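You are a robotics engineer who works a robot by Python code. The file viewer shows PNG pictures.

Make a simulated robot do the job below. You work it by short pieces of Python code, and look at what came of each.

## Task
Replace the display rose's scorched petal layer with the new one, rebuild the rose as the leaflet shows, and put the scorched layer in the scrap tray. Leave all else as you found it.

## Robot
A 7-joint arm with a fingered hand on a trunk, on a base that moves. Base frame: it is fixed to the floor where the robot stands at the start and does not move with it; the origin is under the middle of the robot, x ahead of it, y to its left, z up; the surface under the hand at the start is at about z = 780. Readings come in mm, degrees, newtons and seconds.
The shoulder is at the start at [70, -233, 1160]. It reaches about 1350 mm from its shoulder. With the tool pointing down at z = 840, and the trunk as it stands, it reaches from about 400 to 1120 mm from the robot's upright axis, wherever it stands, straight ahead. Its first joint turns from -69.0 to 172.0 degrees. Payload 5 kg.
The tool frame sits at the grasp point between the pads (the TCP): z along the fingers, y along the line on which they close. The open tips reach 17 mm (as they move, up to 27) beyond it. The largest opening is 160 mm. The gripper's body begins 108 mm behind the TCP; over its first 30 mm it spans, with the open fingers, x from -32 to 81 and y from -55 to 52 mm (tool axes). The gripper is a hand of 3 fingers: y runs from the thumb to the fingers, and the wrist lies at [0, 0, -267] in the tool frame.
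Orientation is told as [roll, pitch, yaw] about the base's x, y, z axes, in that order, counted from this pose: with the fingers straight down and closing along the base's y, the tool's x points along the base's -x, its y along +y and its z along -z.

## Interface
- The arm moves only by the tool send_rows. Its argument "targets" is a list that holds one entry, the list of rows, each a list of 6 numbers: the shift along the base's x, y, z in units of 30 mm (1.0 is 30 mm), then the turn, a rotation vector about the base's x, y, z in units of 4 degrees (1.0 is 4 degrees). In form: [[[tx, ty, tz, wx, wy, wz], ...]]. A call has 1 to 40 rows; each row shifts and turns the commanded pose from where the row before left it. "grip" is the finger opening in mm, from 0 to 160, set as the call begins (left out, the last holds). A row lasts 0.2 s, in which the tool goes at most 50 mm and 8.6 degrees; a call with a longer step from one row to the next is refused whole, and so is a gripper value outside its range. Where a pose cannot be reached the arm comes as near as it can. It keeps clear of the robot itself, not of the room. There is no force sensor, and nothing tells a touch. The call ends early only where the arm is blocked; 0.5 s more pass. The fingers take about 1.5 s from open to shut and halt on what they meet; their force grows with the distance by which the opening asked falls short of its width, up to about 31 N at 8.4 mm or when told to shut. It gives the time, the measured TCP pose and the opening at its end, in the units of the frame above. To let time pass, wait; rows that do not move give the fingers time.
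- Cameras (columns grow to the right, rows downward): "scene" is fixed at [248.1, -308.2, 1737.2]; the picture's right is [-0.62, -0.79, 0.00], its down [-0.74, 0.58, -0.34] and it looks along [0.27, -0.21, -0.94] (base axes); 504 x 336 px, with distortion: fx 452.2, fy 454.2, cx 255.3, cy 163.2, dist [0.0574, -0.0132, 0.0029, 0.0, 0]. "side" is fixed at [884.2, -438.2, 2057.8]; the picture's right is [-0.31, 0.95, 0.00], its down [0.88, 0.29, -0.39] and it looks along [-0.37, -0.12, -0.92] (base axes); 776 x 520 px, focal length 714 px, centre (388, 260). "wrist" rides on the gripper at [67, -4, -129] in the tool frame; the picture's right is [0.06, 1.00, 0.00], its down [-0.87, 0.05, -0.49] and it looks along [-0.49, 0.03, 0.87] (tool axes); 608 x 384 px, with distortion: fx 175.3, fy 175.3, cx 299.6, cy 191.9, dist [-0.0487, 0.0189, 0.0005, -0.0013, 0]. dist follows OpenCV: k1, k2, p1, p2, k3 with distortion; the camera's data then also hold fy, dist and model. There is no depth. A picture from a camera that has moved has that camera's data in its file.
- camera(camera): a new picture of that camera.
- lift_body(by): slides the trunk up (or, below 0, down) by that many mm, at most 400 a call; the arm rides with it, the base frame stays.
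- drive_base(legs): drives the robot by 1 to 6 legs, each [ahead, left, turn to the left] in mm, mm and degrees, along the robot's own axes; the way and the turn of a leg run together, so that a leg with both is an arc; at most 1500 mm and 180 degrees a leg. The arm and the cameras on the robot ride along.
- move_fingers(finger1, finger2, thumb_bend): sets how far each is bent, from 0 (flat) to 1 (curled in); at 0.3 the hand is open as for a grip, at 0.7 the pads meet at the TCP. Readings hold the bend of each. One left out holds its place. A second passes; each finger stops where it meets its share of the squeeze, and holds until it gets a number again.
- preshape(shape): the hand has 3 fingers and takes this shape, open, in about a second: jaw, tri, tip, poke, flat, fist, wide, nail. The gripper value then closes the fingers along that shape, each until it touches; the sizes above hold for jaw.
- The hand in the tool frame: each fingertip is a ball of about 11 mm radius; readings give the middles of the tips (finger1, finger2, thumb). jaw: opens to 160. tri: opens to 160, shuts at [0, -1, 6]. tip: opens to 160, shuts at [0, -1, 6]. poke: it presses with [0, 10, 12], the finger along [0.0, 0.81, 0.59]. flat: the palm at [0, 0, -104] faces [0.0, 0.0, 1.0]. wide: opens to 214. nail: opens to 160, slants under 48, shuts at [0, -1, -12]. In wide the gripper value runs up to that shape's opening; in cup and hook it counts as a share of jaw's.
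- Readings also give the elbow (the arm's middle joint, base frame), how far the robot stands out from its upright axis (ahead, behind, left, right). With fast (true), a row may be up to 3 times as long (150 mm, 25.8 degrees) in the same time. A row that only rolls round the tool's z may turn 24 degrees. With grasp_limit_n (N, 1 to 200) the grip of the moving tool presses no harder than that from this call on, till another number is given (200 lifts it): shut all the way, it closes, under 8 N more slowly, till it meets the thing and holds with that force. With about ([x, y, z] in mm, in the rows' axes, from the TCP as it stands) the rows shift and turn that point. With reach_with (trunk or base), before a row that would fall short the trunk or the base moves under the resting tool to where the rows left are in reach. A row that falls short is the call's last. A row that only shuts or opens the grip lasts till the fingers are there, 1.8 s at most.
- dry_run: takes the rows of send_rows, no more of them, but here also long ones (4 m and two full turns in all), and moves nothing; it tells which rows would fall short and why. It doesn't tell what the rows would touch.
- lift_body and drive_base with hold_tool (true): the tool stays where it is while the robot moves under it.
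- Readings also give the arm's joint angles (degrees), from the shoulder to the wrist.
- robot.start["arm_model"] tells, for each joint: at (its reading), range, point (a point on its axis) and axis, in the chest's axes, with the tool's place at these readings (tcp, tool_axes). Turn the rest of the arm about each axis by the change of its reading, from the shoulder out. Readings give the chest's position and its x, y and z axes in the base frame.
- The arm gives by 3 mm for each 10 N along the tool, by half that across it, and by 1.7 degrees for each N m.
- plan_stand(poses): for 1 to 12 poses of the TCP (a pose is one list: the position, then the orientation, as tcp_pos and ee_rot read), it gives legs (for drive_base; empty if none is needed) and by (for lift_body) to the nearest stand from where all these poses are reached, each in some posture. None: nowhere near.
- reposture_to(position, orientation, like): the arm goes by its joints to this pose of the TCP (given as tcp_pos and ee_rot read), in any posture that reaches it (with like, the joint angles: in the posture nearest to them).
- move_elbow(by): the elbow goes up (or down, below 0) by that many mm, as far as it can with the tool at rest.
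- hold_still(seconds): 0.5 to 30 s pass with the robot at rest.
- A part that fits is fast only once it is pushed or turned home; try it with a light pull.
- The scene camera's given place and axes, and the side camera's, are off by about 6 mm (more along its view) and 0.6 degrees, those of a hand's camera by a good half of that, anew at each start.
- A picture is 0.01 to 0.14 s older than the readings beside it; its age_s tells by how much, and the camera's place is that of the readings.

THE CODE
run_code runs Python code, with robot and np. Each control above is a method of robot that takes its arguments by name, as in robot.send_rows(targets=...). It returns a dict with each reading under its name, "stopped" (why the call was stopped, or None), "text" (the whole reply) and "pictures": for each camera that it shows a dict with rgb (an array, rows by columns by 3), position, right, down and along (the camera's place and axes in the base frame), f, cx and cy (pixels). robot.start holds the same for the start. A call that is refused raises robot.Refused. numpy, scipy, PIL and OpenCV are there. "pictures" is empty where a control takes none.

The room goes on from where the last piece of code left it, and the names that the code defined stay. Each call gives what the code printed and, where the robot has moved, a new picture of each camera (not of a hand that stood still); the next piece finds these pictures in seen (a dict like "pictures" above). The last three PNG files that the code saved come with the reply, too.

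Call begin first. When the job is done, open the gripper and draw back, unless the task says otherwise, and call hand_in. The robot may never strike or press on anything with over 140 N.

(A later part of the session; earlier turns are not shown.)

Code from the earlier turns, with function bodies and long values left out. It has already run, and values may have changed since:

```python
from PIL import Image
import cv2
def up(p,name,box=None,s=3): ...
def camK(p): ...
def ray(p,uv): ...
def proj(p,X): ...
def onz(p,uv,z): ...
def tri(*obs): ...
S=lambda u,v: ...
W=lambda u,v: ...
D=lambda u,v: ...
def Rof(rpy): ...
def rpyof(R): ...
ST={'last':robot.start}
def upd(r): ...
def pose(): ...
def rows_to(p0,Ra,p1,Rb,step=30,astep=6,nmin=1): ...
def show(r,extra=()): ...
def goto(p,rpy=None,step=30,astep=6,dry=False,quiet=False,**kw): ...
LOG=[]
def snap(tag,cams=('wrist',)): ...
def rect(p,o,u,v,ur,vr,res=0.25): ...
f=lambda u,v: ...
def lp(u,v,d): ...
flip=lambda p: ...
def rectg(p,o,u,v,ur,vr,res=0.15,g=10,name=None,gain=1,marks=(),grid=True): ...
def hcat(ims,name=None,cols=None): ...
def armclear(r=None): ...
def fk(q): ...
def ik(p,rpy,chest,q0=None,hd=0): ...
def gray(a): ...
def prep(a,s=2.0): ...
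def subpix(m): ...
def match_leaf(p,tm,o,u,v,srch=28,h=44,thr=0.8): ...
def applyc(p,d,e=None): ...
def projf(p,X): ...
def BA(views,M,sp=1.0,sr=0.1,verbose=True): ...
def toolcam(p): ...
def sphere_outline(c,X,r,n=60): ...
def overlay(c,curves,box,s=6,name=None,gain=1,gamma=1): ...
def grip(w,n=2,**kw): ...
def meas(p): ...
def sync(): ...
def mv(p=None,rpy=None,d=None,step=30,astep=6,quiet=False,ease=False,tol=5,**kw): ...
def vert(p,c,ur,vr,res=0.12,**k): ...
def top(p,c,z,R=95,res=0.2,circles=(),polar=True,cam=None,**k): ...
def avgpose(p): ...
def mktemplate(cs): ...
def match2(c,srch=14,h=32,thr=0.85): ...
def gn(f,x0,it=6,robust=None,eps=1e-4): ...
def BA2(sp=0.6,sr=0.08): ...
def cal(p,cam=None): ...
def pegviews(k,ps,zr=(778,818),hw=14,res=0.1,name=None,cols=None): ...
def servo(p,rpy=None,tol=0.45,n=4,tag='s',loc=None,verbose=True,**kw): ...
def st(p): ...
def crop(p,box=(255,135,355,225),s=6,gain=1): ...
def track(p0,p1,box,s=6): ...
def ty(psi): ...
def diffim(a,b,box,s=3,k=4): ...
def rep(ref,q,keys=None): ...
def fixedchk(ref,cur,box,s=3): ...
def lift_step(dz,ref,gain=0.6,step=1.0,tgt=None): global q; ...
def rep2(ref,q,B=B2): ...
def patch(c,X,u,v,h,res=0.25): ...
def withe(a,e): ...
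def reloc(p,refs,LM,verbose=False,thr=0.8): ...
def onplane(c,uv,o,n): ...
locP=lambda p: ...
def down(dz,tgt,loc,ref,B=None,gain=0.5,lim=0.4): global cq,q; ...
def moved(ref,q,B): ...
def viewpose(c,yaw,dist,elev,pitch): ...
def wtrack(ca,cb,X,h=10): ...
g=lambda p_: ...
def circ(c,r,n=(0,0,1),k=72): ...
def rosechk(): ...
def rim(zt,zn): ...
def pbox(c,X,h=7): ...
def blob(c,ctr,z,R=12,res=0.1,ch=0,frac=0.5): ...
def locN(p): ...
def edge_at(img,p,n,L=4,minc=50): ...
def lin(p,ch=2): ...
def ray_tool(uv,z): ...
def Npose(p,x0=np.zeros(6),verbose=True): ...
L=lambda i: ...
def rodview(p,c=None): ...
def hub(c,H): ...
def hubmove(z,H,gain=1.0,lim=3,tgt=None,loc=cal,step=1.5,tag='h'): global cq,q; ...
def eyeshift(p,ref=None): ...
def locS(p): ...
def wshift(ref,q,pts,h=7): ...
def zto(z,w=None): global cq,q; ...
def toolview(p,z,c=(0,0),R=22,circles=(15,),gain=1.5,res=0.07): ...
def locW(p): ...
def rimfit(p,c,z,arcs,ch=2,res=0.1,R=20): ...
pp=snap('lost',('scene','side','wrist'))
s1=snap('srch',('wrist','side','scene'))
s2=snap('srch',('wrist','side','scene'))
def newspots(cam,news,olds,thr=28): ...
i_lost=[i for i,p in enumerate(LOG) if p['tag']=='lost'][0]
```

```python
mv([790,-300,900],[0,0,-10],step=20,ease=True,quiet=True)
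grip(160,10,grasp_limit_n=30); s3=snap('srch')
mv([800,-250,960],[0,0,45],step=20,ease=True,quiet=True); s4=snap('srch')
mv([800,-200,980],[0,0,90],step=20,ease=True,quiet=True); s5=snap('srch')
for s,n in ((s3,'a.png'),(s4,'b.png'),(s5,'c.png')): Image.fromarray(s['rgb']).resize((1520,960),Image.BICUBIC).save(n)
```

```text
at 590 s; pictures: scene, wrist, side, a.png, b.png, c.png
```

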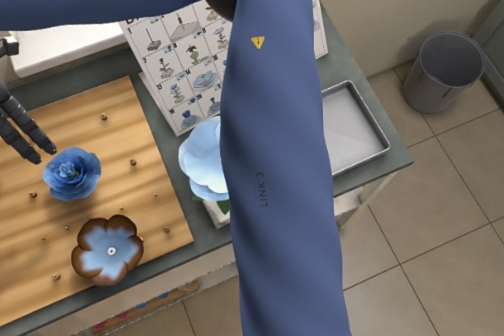

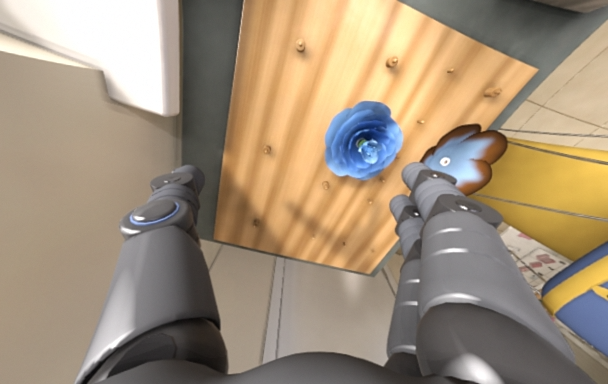

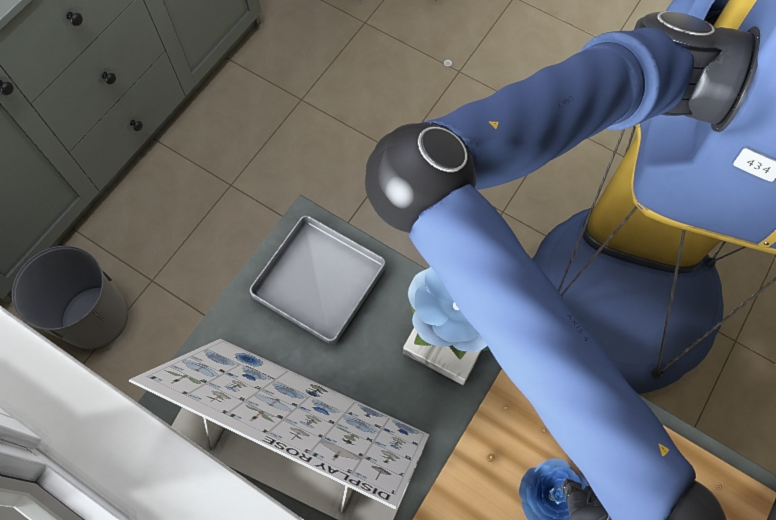

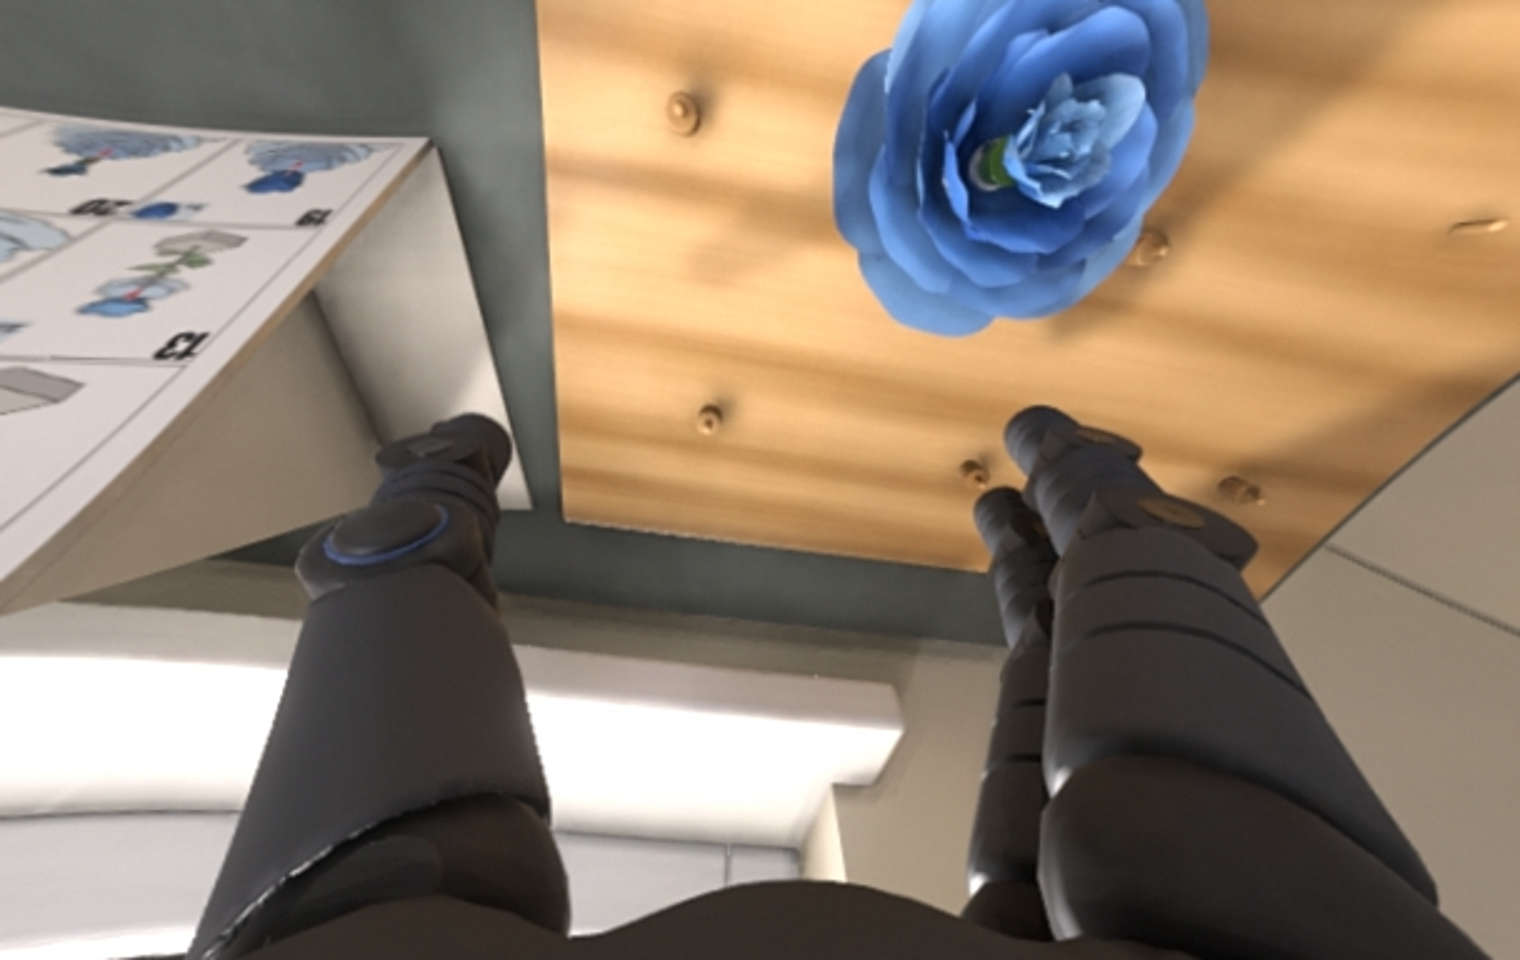

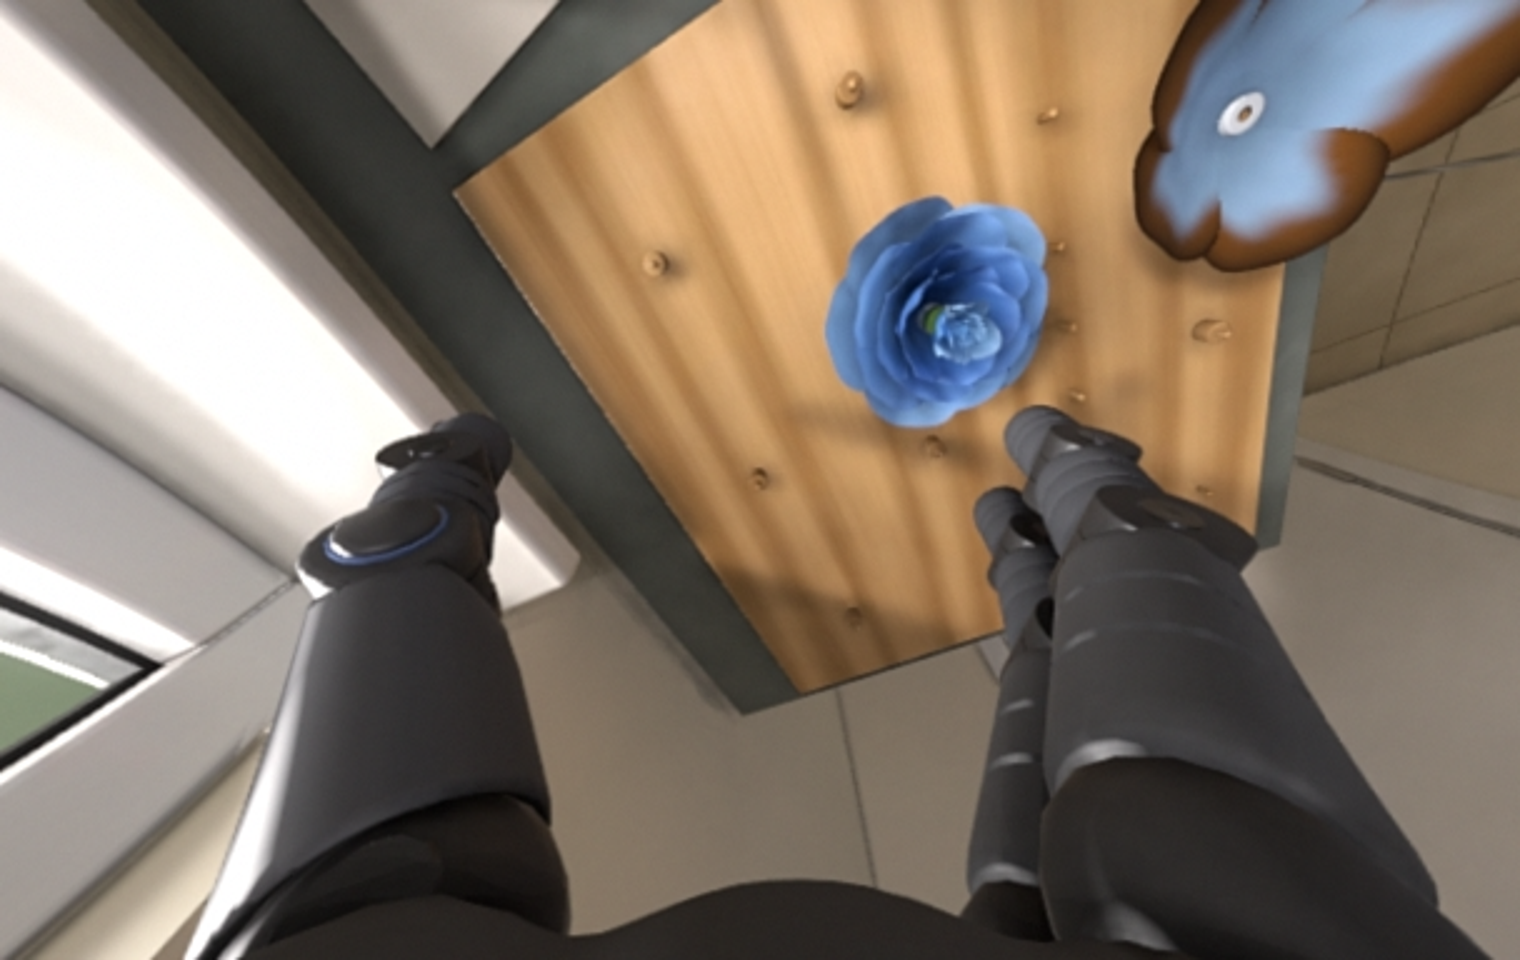

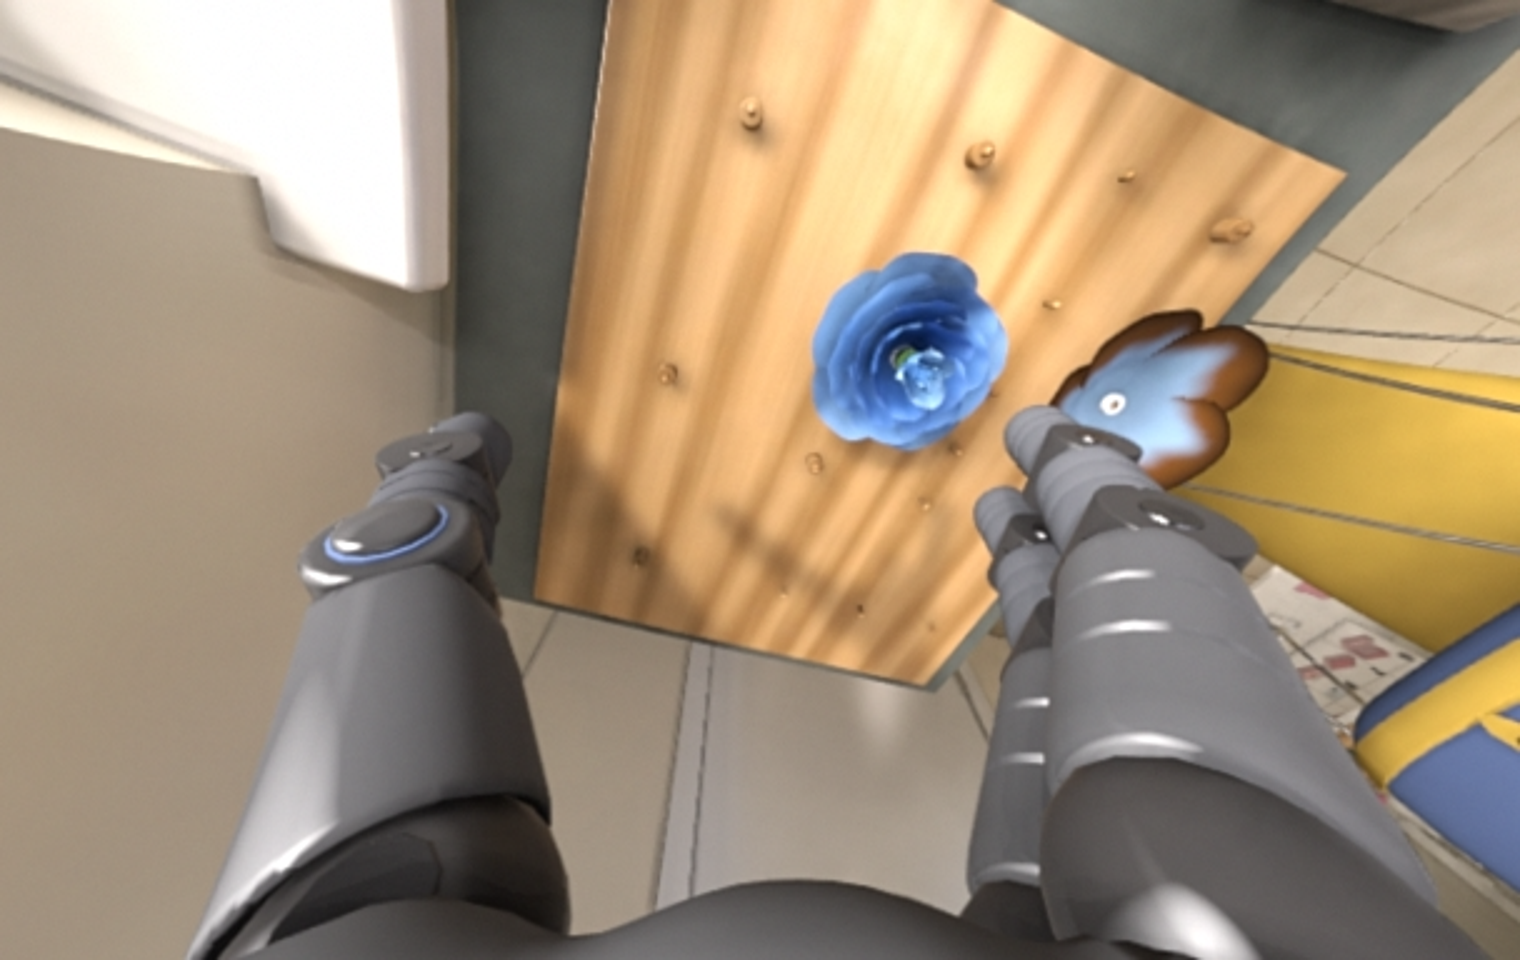

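```python
pf=snap('floor',('side','scene','wrist'))
cs_=cal(pf['side'])
crop(pf['side'],(428,43,468,83),16).save('a.png')
for z in (0,3,5): print(onz(cs_,(447.7,63.3),z))
r=ST['last']; print(r['text'])
print(robot.start['arm_model'])
```

```text
[-716.56 -721.15    0.  ]
[-714.24 -720.74    3.  ]
[-712.69 -720.46    5.  ]
time_s: 590.1
tcp_pos: [799.2, -199.5, 978.2]
ee_rot: [-0.1, -0.2, 89.6]
opening: 159.7
shape: jaw
bend: [0.3, 0.3, 0.3]
fingertips: [[15.2, 91.9, 6.0], [-14.6, 90.0, 7.1], [-0.5, -91.1, 4.8]]
joint angles: [-60.6, 146.6, 66.5, 97.5, -80.3, 22.9, -28.6]
elbow: [502.2, -511.4, 1383.8]
joints allow a turn about the tool's z of: [200.0, -140.0]
trunk travel left (down, up): [-550.0, 390.0]
robot x, y, heading: [-0.4, -0.9, 0.1]
stands out: [905.0, 280.0, 280.0, 614.0]
chest position: [5.1, -4.2, 1158.7]
chest axes: [[1.0, 0.0, -0.0048], [0.0, 1.0, 0.0037], [0.0048, -0.0037, 1.0]]
{'at': [-9.88, 145.52, 25.58, 116.05, -64.35, 49.92, 56.58], 'range': [[-66.0, 170.0], [-23.0, 147.0], [-147.0, 147.0], [2.0, 144.0], [-84.0, 84.0], [-115.0, 115.0], [-172.0, 172.0]], 'point': [[66.9, -140.4, 1.3], [66.9, -228.3, 1.7], [90.3, -323.1, 139.0], [180.2, -530.9, 462.6], [528.9, -303.4, 373.0], [589.3, -343.6, 312.9], [589.5, -344.1, 257.9]], 'axis': [[0.0, -1.0, 0.0042], [-0.9856, 0.0007, 0.169], [0.1393, -0.5627, 0.8149], [-0.3394, 0.7459, 0.5731], [0.5337, -0.349, 0.7703], [0.5513, 0.8343, -0.004], [0.0045, -0.0078, -1.0]], 'slides': [False, False, False, False, False, False, False], 'tcp': [590.5, -345.7, 46.2], 'tool_axes': [[-1.0, 0.0006, -0.0045], [0.0007, 1.0, -0.0078], [0.0045, -0.0078, -1.0]]}
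at 590 s; pictures: a.png
```

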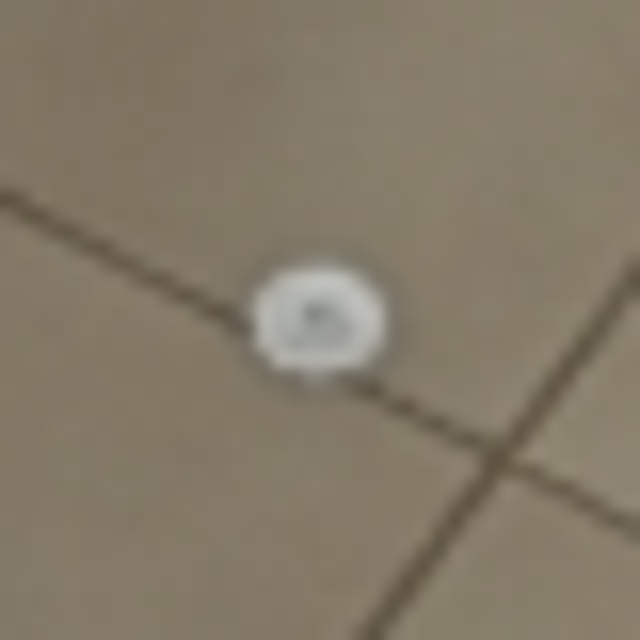

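```python
FW=np.array([-714.,-721.])
for yaw in (0,-45,-90,-135,180,135,90,45):
    try:
        r=robot.plan_stand(poses=[[FW[0],FW[1],5,0,0,yaw],[FW[0],FW[1],150,0,0,yaw]]); print(yaw,r['text'].replace('\n',' | '))
    except Exception as e: print(yaw,'ERR',e)
```

```text
0 legs: [[-150.0, -150.0, 0.0]] | by: -400.0
-45 legs: [[-150.0, -150.0, 0.0]] | by: -400.0
-90 legs: [[-150.0, -150.0, 0.0]] | by: -400.0
-135 legs: [[-150.0, -75.0, 0.0]] | by: -500.0
180 legs: [[-150.0, -150.0, 0.0]] | by: -400.0
135 legs: [[-150.0, -75.0, 0.0]] | by: -500.0
90 legs: [[-150.0, -75.0, 0.0]] | by: -500.0
45 legs: [[-150.0, -150.0, 0.0]] | by: -400.0
at 590 s; pictures: scene, wrist, side
```

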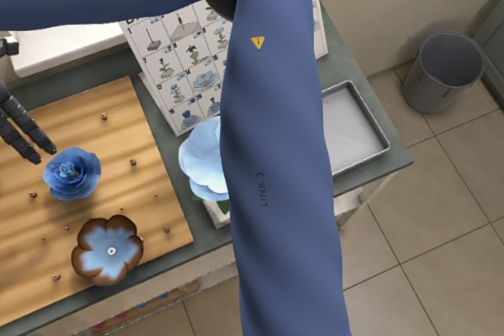

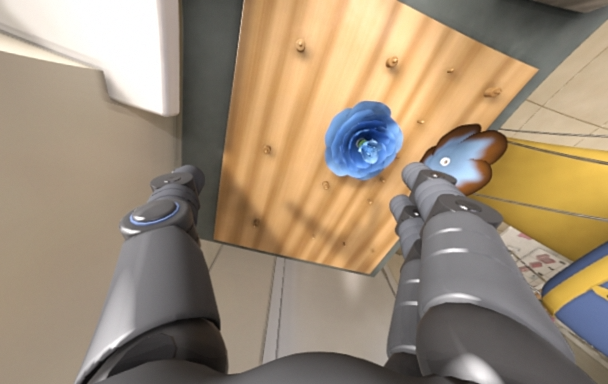

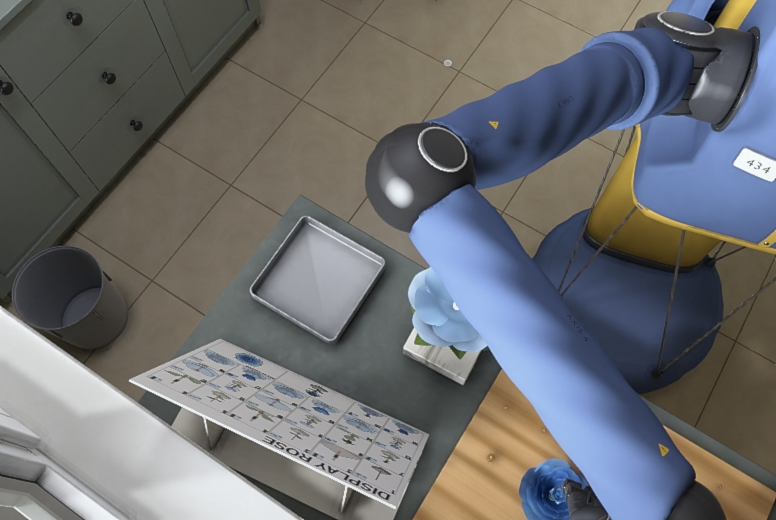

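```python
mv([760,-250,1150],[0,0,60],step=30,ease=True)
mv([500,-600,1170],[0,0,60],step=35,ease=True); print(ST['last']['elbow'])
mv([250,-750,1120],[0,0,120],step=35,ease=True); print(ST['last']['elbow'])
mv([250,-750,1120],[0,0,180],step=35,ease=True); print(ST['last']['elbow'])
la=snap('look'); Image.fromarray(la['rgb']).resize((1520,960),Image.BICUBIC).save('a.png')
```

```text
t 593.0 cmd [ 760. -250. 1150.] err [-1.7  0.1 -3.1] [ 0.09 -0.05  0.1 ] open 159.8 J [-41.8, 146.5, 57.1, 96.8, -83.3, 37.7, -6.0]
t 597.6 cmd [ 500. -600. 1170.] err [-1.9  0.  -1.9] [ 0.09 -0.05  0.1 ] open 159.8 J [7.7, 137.0, -2.8, 114.8, -72.5, 44.2, -32.6]
[51.4, -615.8, 1572.2]
t 602.2 cmd [ 250. -750. 1120.] err [-0.4  0.6 -2.4] [ 0.16 -0.48 -0.1 ] open 159.8 J [34.5, 145.1, -41.9, 120.3, -70.7, 39.5, -118.3]
[-160.9, -576.3, 1545.5]
would fall short: row 19 (row 19: joint 2, 7 at its end (1 is at the shoulder); short by 1.0 mm and 3.0 degrees; another posture of the arm reaches the last pose; with reach_with the robot looks for a place from which the rows are in reach)
fingertips at the last pose, as now bent (base frame): [[264.0, -841.0, 1111.0], [234.0, -840.0, 1110.0], [249.0, -658.0, 1113.0]]
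Traceback (most recent call last):
  File "code123", line 4, in <module>
    mv([250,-750,1120],[0,0,180],step=35,ease=True); print(ST['last']['elbow'])
    ~~^^^^^^^^^^^^^^^^^^^^^^^^^^^^^^^^^^^^^^^^^^^^^
  File "code19", line 16, in mv
    print(dr['text']); raise RuntimeError('dry run')
                       ^^^^^^^^^^^^^^^^^^^^^^^^^^^^^
RuntimeError: dry run
at 602 s; pictures: scene, wrist, side
```

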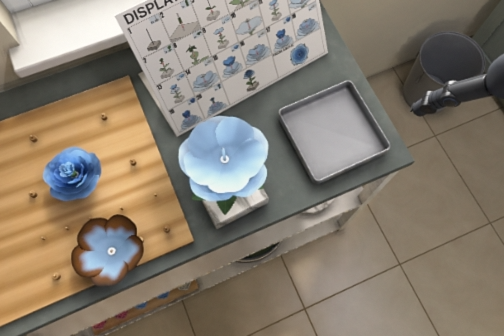

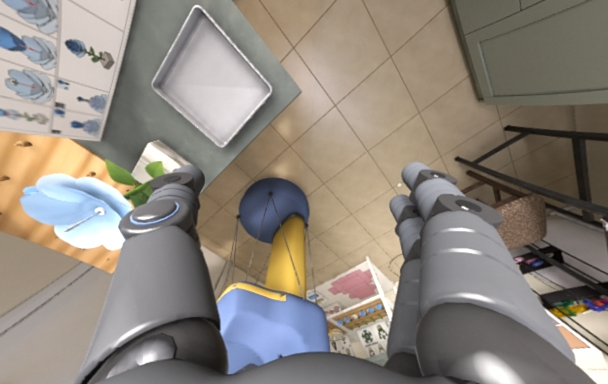

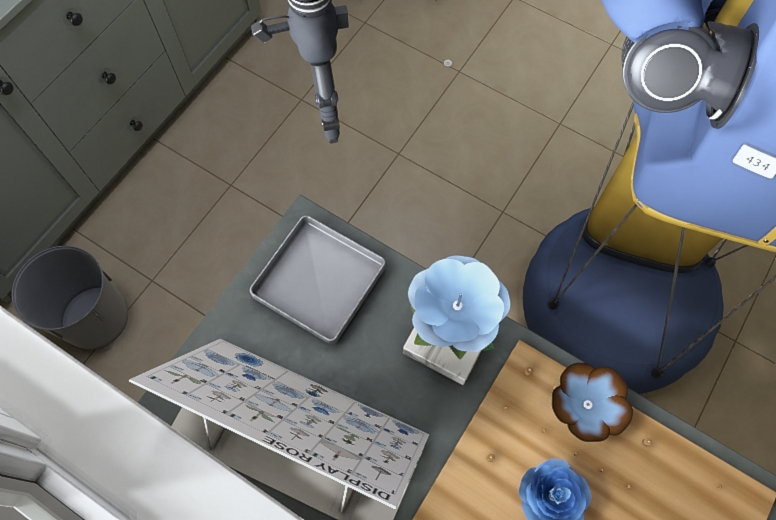

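```python
la=snap('look')
mv([230,-780,1100],[0,0,155],step=35,ease=True)
lb=snap('look'); Image.fromarray(lb['rgb']).resize((1520,960),Image.BICUBIC).save('a.png')
def floormap(p,z=0):
    return rectg(cal(p),[0,0,z],[0,-1,0],[1,0,0],(-1200,1700),(-2000,900),3.4,g=200,marks=[(0,0,280),(0,0,800),(-FW[1],FW[0],30)])
hcat([floormap(la),floormap(lb)],'b.png')
```

```text
t 604.7 cmd [ 230. -780. 1100.] err [-0.7  0.7 -3.1] [ 0.45  0.01 -0.1 ] open 159.8 J [35.4, 144.2, -46.5, 118.2, -70.4, 37.6, -157.3]
at 605 s; pictures: scene, wrist, side, a.png, b.png
```

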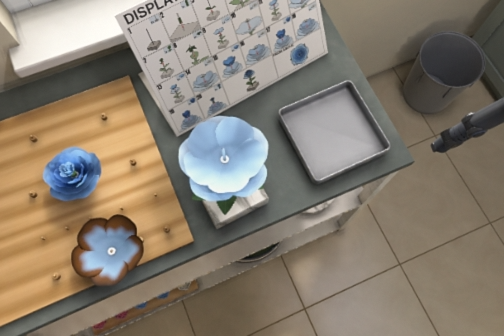

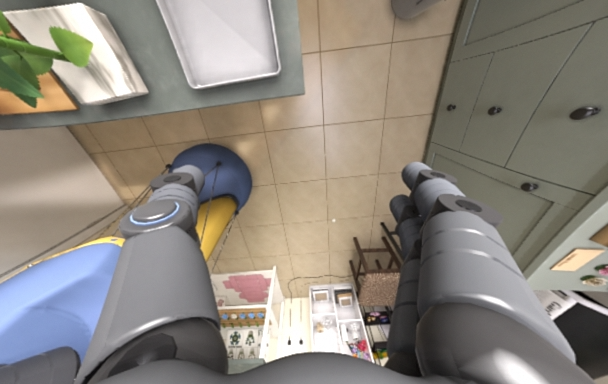

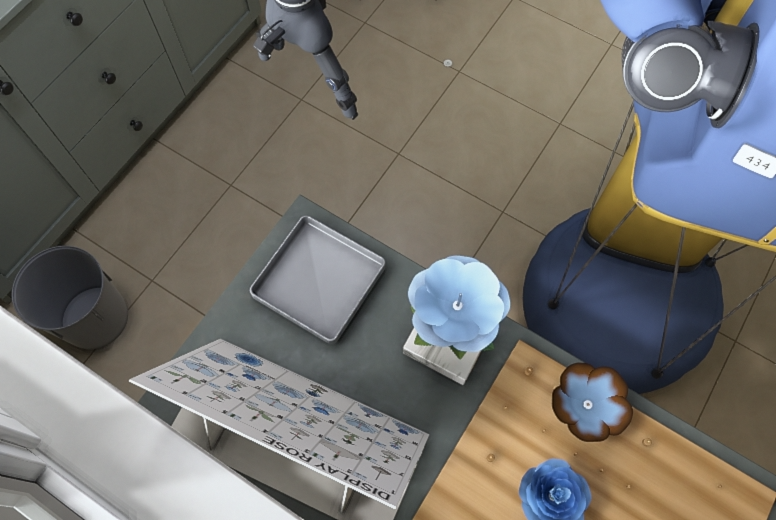

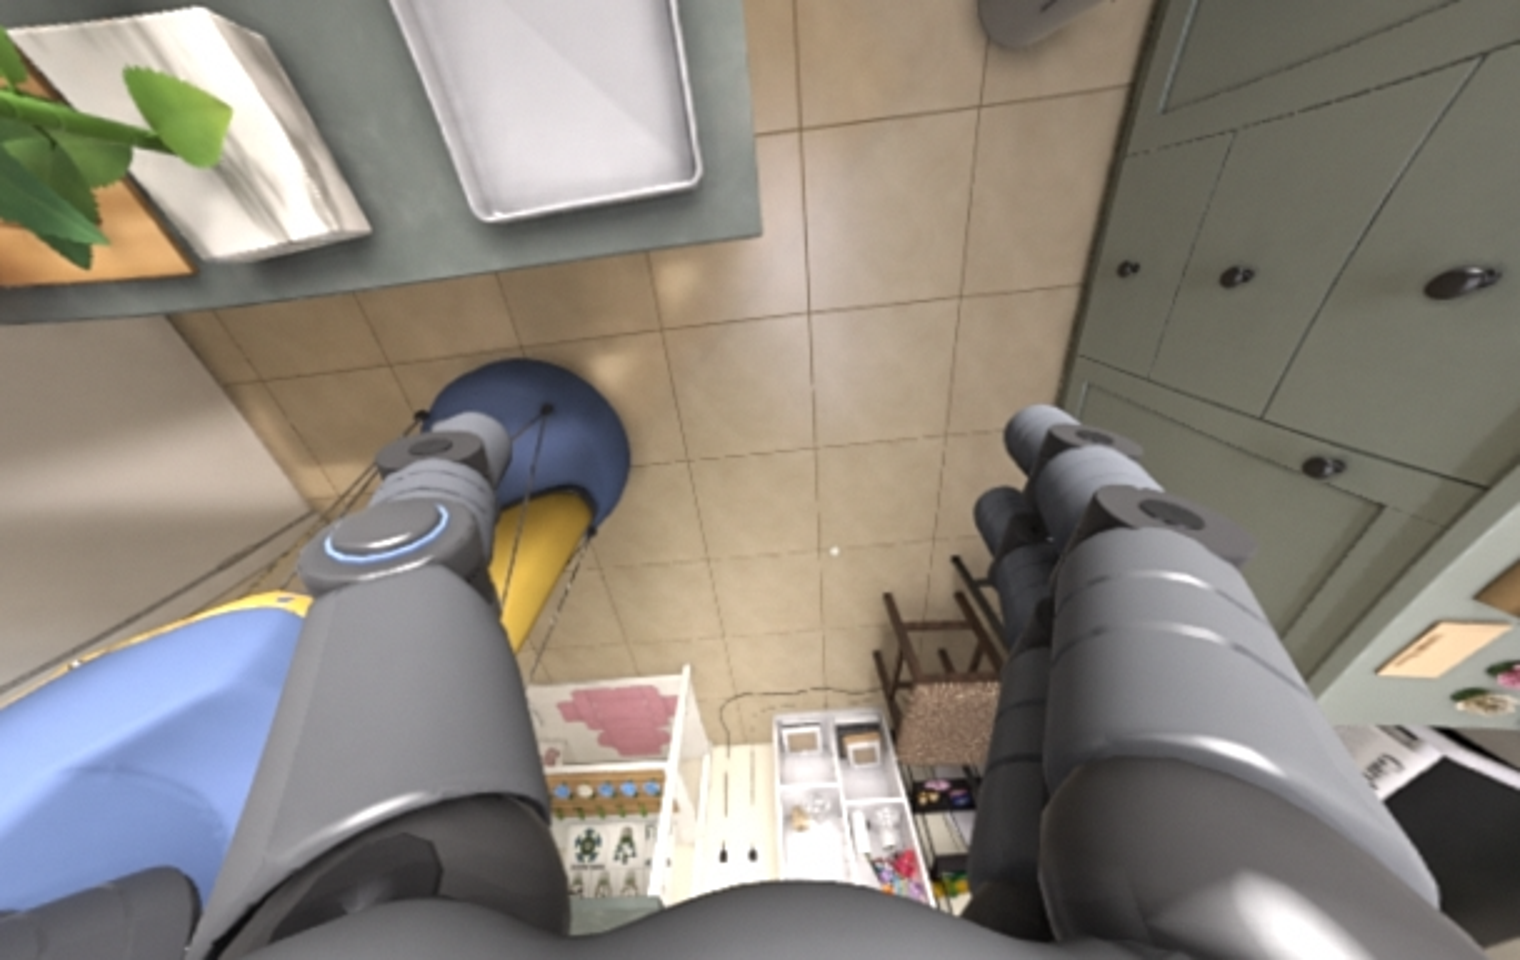

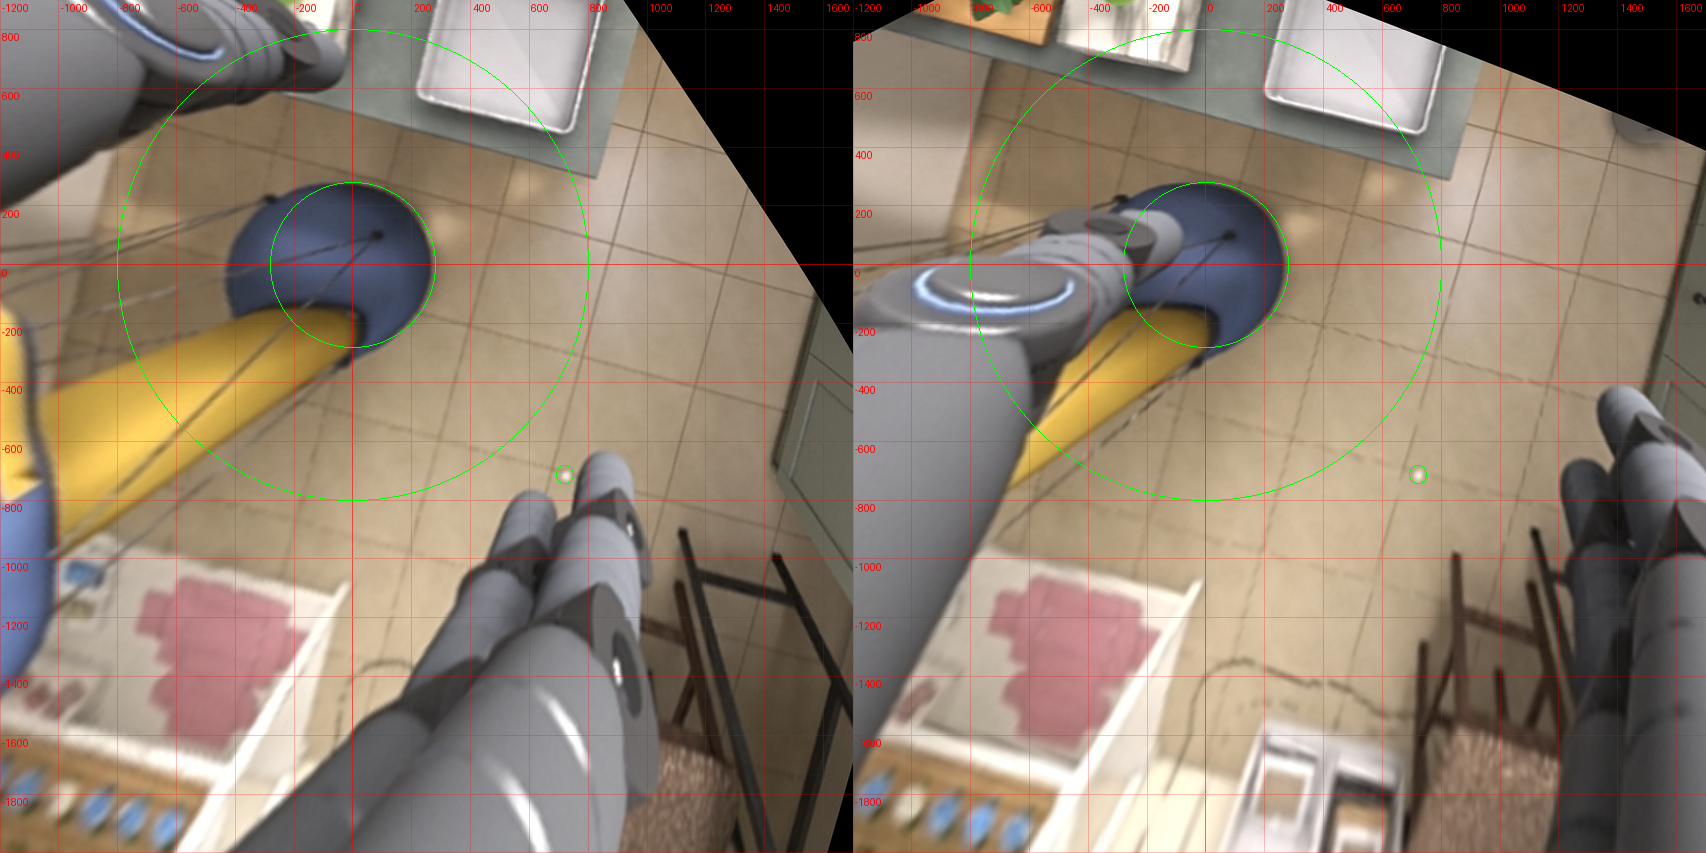

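```python
mv([400,-620,1150],[0,0,60],step=35,ease=True,quiet=True)
mv([520,-480,1150],[0,0,-10],step=35,ease=True); print(ST['last']['elbow'],ST['last']['text'])
r=upd(robot.drive_base(legs=[[0,0,-100]])); print(r['text']); sync()
```

```text
t 615.4 cmd [ 520. -480. 1150.] err [-2.6  0.6 -2.7] [-0.26  0.25  0.  ] open 159.8 J [0.8, 135.6, 12.2, 122.7, -70.5, 43.3, 55.2]
[101.0, -622.2, 1564.0] time_s: 615.4
tcp_pos: [517.4, -479.4, 1147.3]
ee_rot: [-0.3, 0.2, -10.0]
opening: 159.8
shape: jaw
bend: [0.3, 0.3, 0.3]
fingertips: [[15.2, 91.9, 6.0], [-14.6, 90.0, 7.1], [-0.5, -91.1, 4.8]]
joint angles: [0.8, 135.6, 12.2, 122.7, -70.5, 43.3, 55.2]
elbow: [101.0, -622.2, 1564.0]
joints allow a turn about the tool's z of: [110.0, -230.0]
trunk travel left (down, up): [-550.0, 390.0]
robot x, y, heading: [-0.4, -0.9, 0.1]
stands out: [584.0, 280.0, 280.0, 729.0]
chest position: [2.8, -6.4, 1158.3]
chest axes: [[1.0, 0.0, -0.0021], [0.0, 1.0, 0.005], [0.0021, -0.005, 1.0]]
time_s: 619.8
tcp_pos: [-549.2, -445.4, 1147.3]
ee_rot: [-0.1, 0.2, -108.2]
opening: 159.8
shape: jaw
bend: [0.3, 0.3, 0.3]
fingertips: [[15.2, 91.9, 6.0], [-14.6, 90.0, 7.1], [-0.5, -91.1, 4.8]]
joint angles: [0.7, 135.5, 12.2, 122.7, -70.4, 43.3, 55.2]
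elbow: [-629.4, -13.6, 1566.1]
trunk travel left (down, up): [-549.0, 391.0]
robot x, y, heading: [1.5, -4.0, -97.9]
stands out: [584.0, 280.0, 280.0, 730.0]
chest position: [-6.3, -0.7, 1157.8]
chest axes: [[-0.1416, -0.9899, -0.0016], [0.9899, -0.1416, 0.0052], [-0.0054, -0.0008, 1.0]]
at 620 s; pictures: scene, wrist, side
```

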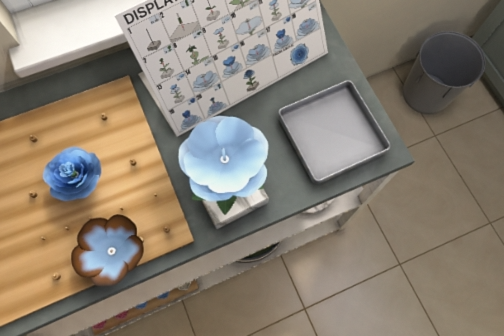

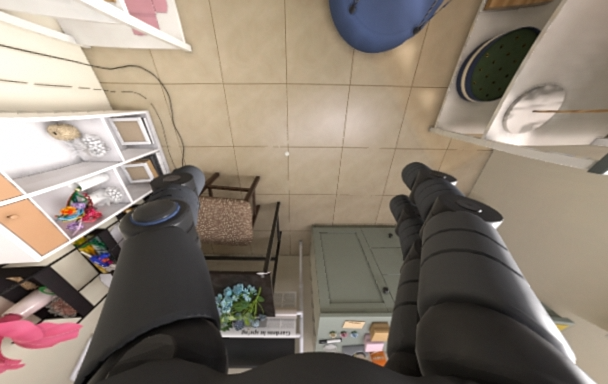

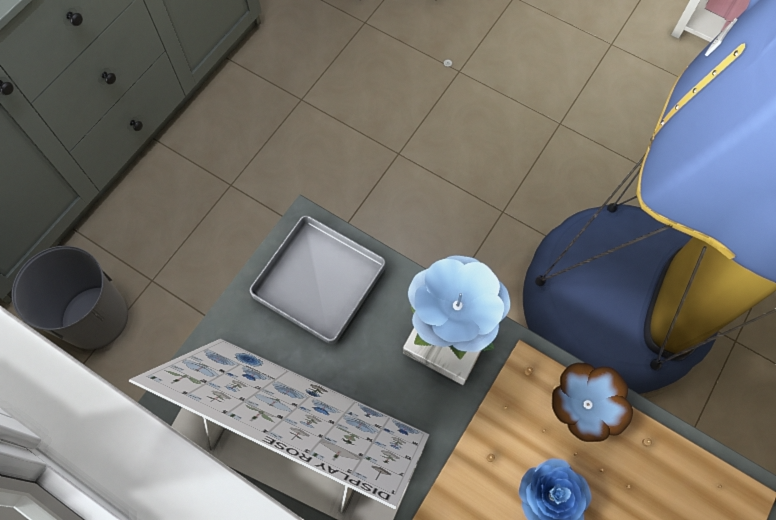

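```python
mv(d=[-20,-30,-30],step=20,ease=True); print(ST['last']['elbow'])
mv([-620,-620,950],[0,0,-120],step=35,ease=True); print(ST['last']['elbow'])
r=upd(robot.lift_body(by=-300)); sync(); print(r['tcp_pos'],r['elbow'],r['stopped'])
r=upd(robot.lift_body(by=-200)); sync(); print(r['tcp_pos'],r['elbow'],r['stopped'])
mv([-700,-710,250],[0,0,-130],step=30,ease=True); print(ST['last']['elbow'])
f1=snap('fl'); st(f1)
print(robot.dry_run(targets=[[[-0.1,-0.1,-1.7,0,0,0]]*5])['text'])
```

```text
t 621.5 cmd [-569.53 -474.52 1117.13] err [ 2.83 -2.78 -0.73] [ 0.05 -0.01 -0.02] open 159.8 J [-4.1, 134.9, 11.6, 120.0, -68.4, 40.1, 54.3]
[-637.9, -46.3, 1558.5]
t 624.9 cmd [-620. -620.  950.] err [ 1.9 -2.5  0.9] [0.27 0.07 0.  ] open 159.8 J [-30.8, 135.1, 16.1, 105.9, -56.9, 29.5, 65.7]
[-657.7, -216.3, 1490.0]
[-618.2, -621.3, 651.4] [-661.0, -216.7, 1189.6] None
[-616.9, -622.0, 451.6] [-657.3, -219.1, 988.2] None
t 635.6 cmd [-700. -710.  250.] err [ 1.3 -0.9 -1.9] [-0.29  0.12  0.3 ] open 159.8 J [-56.6, 136.0, 19.6, 86.4, -45.1, 25.3, 69.8]
[-669.9, -344.9, 859.5]
[-699.77 -709.86  248.26] [   0.08   -0.31 -129.7 ] nm 0 open 159.8 [[15.2, 91.9, 6.0], [-14.6, 90.0, 7.1], [-0.5, -91.1, 4.8]] [0.3, 0.3, 0.3]
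would fall short: row 3, 4, 5 (row 3: joint 1, 2 at its end (1 is at the shoulder); short by 27.0 mm and 0.0 degrees; another posture of the arm reaches the last pose; with reach_with the robot looks for a place from which the rows are in reach)
fingertips at the last pose, as now bent (base frame): [[-636.0, -773.0, -12.0], [-656.0, -795.0, -13.0], [-786.0, -667.0, -11.0]]
at 636 s; pictures: scene, wrist, side
```

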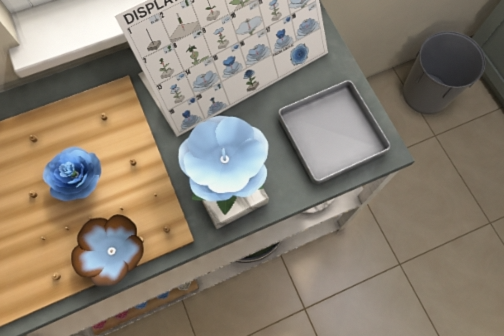

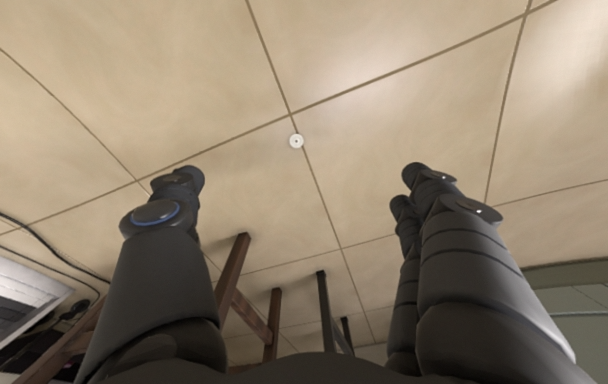

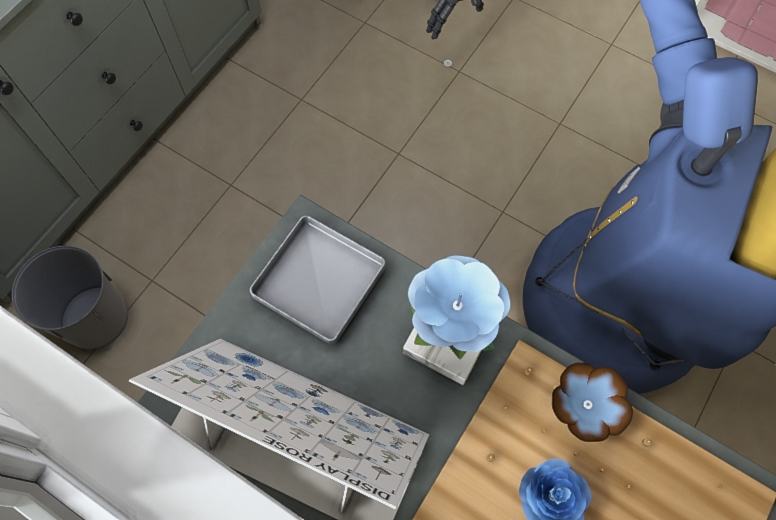

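```python
r=ST['last']; print(r['robot x, y, heading'],r['chest position'],r['trunk travel left (down, up)'])
crop(f1,(276,121,316,161),16).save('a.png')
print(blob(cal(f1),FW,3.5,R=24,ch=2))
qn=list(r['joint angles'])
for hd in (-98,-85,-70,-55,-40,-115):
    for adv in (0,100,200):
        ch=np.array([-0.7*adv,-0.7*adv,612.])
        x,e,el=ik([FW[0],FW[1],15],[0,0,hd-20],ch,qn,hd)
        print(hd,adv,x.round(0),round(e,1),el.round(0))
x,e,el=ik([FW[0],FW[1],15],[0,0,-130],np.array([0,0,612.]),[120,45,-140,86,-45,25,70],-98); print(x.round(0),e,el)
x,e,el=ik([FW[0],FW[1],15],[0,0,-130],np.array([0,0,612.]),[60,45,-60,86,0,25,0],-98); print(x.round(0),e,el)
```

```text
[1.5, -4.0, -97.9] [-3.6, -3.3, 659.9] [-49.0, 891.0]
(array([-717.31, -721.49]), np.float64(14.187880799264448), np.float64(0.22407078266424615))
-98 0 [-66. 147.  -1.  86. -11.  21.  74.] 57.6 [-601. -431.  773.]
-98 100 [-66. 147.   1.  94. -13.  15.  76.] 20.7 [-669. -503.  773.]
-98 200 [-66. 144.   7. 104. -20.   6.  76.] 0.0 [-761. -555.  767.]
-85 0 [-66. 130.  -2.  82. -18.  23.  55.] 5.8 [-620. -467.  729.]
-85 100 [-61. 121.   7.  95. -31.  10.  51.] 0.0 [-744. -473.  725.]
-85 200 [-57. 118.   6. 108. -34.   0.  54.] 0.0 [-833. -513.  728.]
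-70 0 [  5.  91. -40.  80. -56.   7.  12.] 0.0 [-710. -361.  607.]
-70 100 [  1.  99. -47.  97. -44.   4.  25.] 0.0 [-778. -425.  677.]
-70 200 [  6. 102. -55. 110. -40.  -4.  32.] 0.0 [-849. -483.  702.]
-55 0 [  2. 106. -77.  85. -16.  21.  18.] 0.0 [-597. -504.  736.]
-55 100 [  2. 110. -79.  99. -13.  11.  21.] 0.0 [-660. -566.  773.]
-55 200 [  1. 112. -80. 112. -10.   1.  24.] 0.0 [-725. -633.  793.]
-40 0 [ -17.  103. -100.   81.   28.   21.   28.] 0.0 [-436. -656.  705.]
-40 100 [-16. 107. -99.  96.  25.  11.  22.] 0.0 [-493. -727.  744.]
-40 200 [-16. 110. -98. 109.  23.   2.  18.] 0.0 [-554. -797.  764.]
-115 0 [-66. 147.  21.  91. -22.  13.  79.] 154.1 [-692. -249.  779.]
-115 100 [-66. 147.  22.  98. -24.  10.  81.] 116.6 [-762. -319.  779.]
-115 200 [-66. 147.  23. 106. -26.   5.  85.] 89.8 [-831. -389.  779.]
[  82.   53. -108.   68.  -65.    5.   48.] 0.0005437258324142287 [-709.19 -331.81  551.01]
[  82.   53. -108.   68.  -65.    5.   48.] 0.000543564646797726 [-709.19 -331.81  551.01]
at 636 s; pictures: a.png
```

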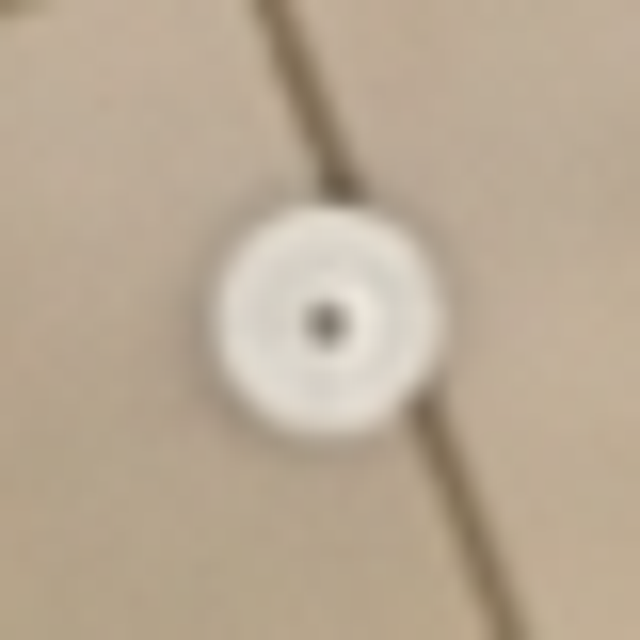

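```python
r=upd(robot.drive_base(legs=[[0,0,43]],hold_tool=True)); sync(); print(r['text'])
r=upd(robot.lift_body(by=-35)); sync(); print(r['tcp_pos'],r['elbow'],r['stopped'],r['joint angles'])
print(robot.dry_run(targets=[[[-0.1,-0.07,-1.35,0,0,2]]*5])['text'])
```

```text
time_s: 648.0
tcp_pos: [-697.7, -712.7, 249.9]
ee_rot: [0.1, -0.1, -129.6]
opening: 159.8
shape: jaw
bend: [0.3, 0.3, 0.3]
fingertips: [[15.2, 91.9, 6.0], [-14.6, 90.0, 7.1], [-0.5, -91.1, 4.8]]
joint angles: [20.0, 122.8, -78.3, 97.2, -32.7, 24.2, 66.8]
elbow: [-601.9, -401.7, 917.4]
trunk travel left (down, up): [-48.0, 892.0]
robot x, y, heading: [-2.2, -0.4, -55.1]
stands out: [289.0, 280.0, 280.0, 1034.0]
chest position: [-3.4, -3.7, 657.6]
chest axes: [[0.5734, -0.8193, -0.0006], [0.8193, 0.5734, 0.0068], [-0.0053, -0.0044, 1.0]]
[-697.6, -711.9, 214.9] [-603.6, -402.2, 880.4] None [20.0, 122.8, -78.3, 97.2, -32.8, 24.2, 66.7]
every row is in reach
fingertips at the last pose, as now bent (base frame): [[-621.0, -708.0, 6.0], [-621.0, -738.0, 5.0], [-804.0, -724.0, 7.0]]
at 649 s; pictures: scene, wrist, side
```

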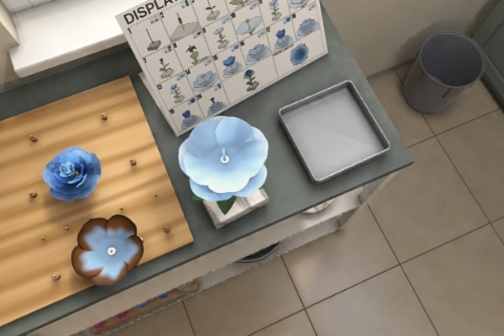

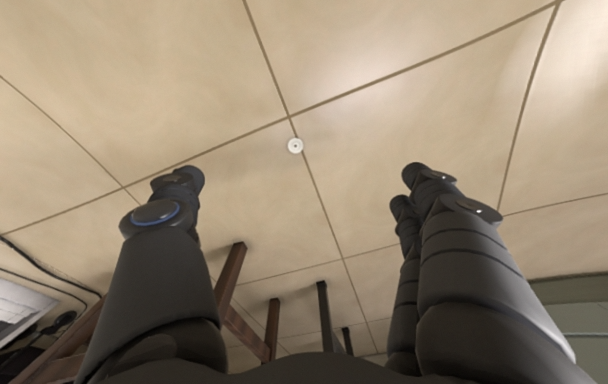

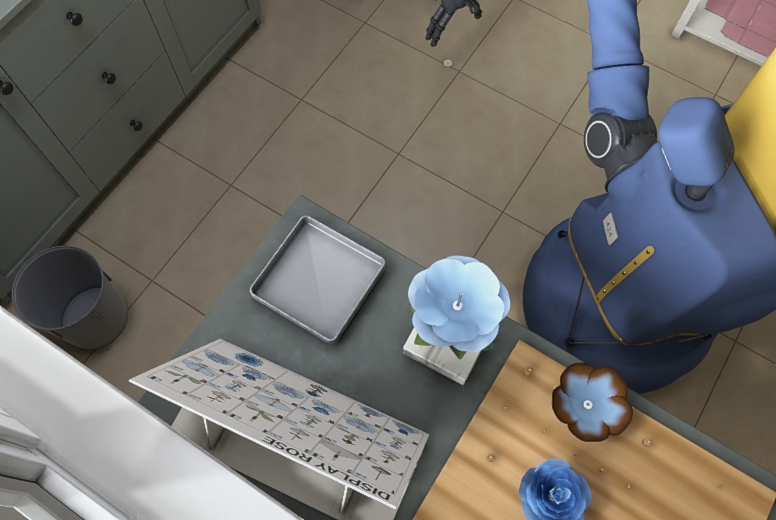

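```python
FW=np.array([-717.3,-721.5]); YF=-90
mv([FW[0],FW[1],100],[0,0,YF],step=20,ease=True); fa=snap('fl')
mv([FW[0],FW[1]+60,40],step=15,ease=True); fb=snap('fl')
mv([FW[0],FW[1]-55,40],step=15,ease=True); fc=snap('fl')
mv([FW[0]+40,FW[1],40],step=15,ease=True); fd=snap('fl')
for p in (fa,fb,fc,fd):
    c=cal(p); print(c['T'].round(1),[ (z,blob(c,FW,z,R=22,ch=2)[0].round(2).tolist(),round(blob(c,FW,z,R=22,ch=2)[1],2)) for z in (1,3.5,6)])
ims=[]
for p in (fa,fb,fc,fd):
    u=projf(cal(p),np.array([[FW[0],FW[1],3]]))[0].round().astype(int); ims.append(crop(p,(u[0]-24,u[1]-24,u[0]+24,u[1]+24),9))
hcat(ims,'a.png')
```

```text
t 652.2 cmd [-717.3 -721.5  100. ] err [ 1.8 -3.5 -0.9] [ 0.2 -0.  -0.2] open 159.8 J [11.2, 113.3, -79.8, 90.1, -22.4, 22.5, 30.4]
t 654.7 cmd [-717.3 -661.5   40. ] err [ 1.7 -2.4 -1.5] [ 0.2 -0.1 -0.2] open 159.8 J [12.2, 110.7, -87.8, 92.8, -15.1, 17.3, 31.4]
t 658.0 cmd [-717.3 -776.5   40. ] err [ 0.5 -1.8 -0.8] [ 0.2 -0.  -0.2] open 159.8 J [10.5, 104.7, -74.7, 79.8, -27.8, 23.2, 27.6]
t 660.1 cmd [-677.3 -721.5   40. ] err [-0.2 -1.5  0.3] [ 0.2 -0.  -0.2] open 159.8 J [11.6, 108.5, -78.9, 91.0, -23.3, 16.9, 31.7]
[-715.9 -723.5   99.5] [(1, [-716.38, -724.01], np.float64(14.53)), (3.5, [-716.44, -723.28], np.float64(14.36)), (6, [-716.5, -722.56], np.float64(14.19))]
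[-716.4 -663.3   38.8] [(1, [-716.23, -724.0], np.float64(14.56)), (3.5, [-716.32, -722.05], np.float64(14.32)), (6, [-716.41, -720.11], np.float64(14.08))]
[-717.9 -777.5   39.1] [(1, [-716.94, -723.18], np.float64(14.55)), (3.5, [-717.03, -723.02], np.float64(14.33)), (6, [-717.14, -722.88], np.float64(14.1))]
[-677.2 -721.8   40.2] [(1, [-718.03, -724.59], np.float64(14.73)), (3.5, [-717.49, -723.57], np.float64(14.49)), (6, [-716.96, -722.54], np.float64(14.25))]
at 660 s; pictures: scene, wrist, side, a.png
```

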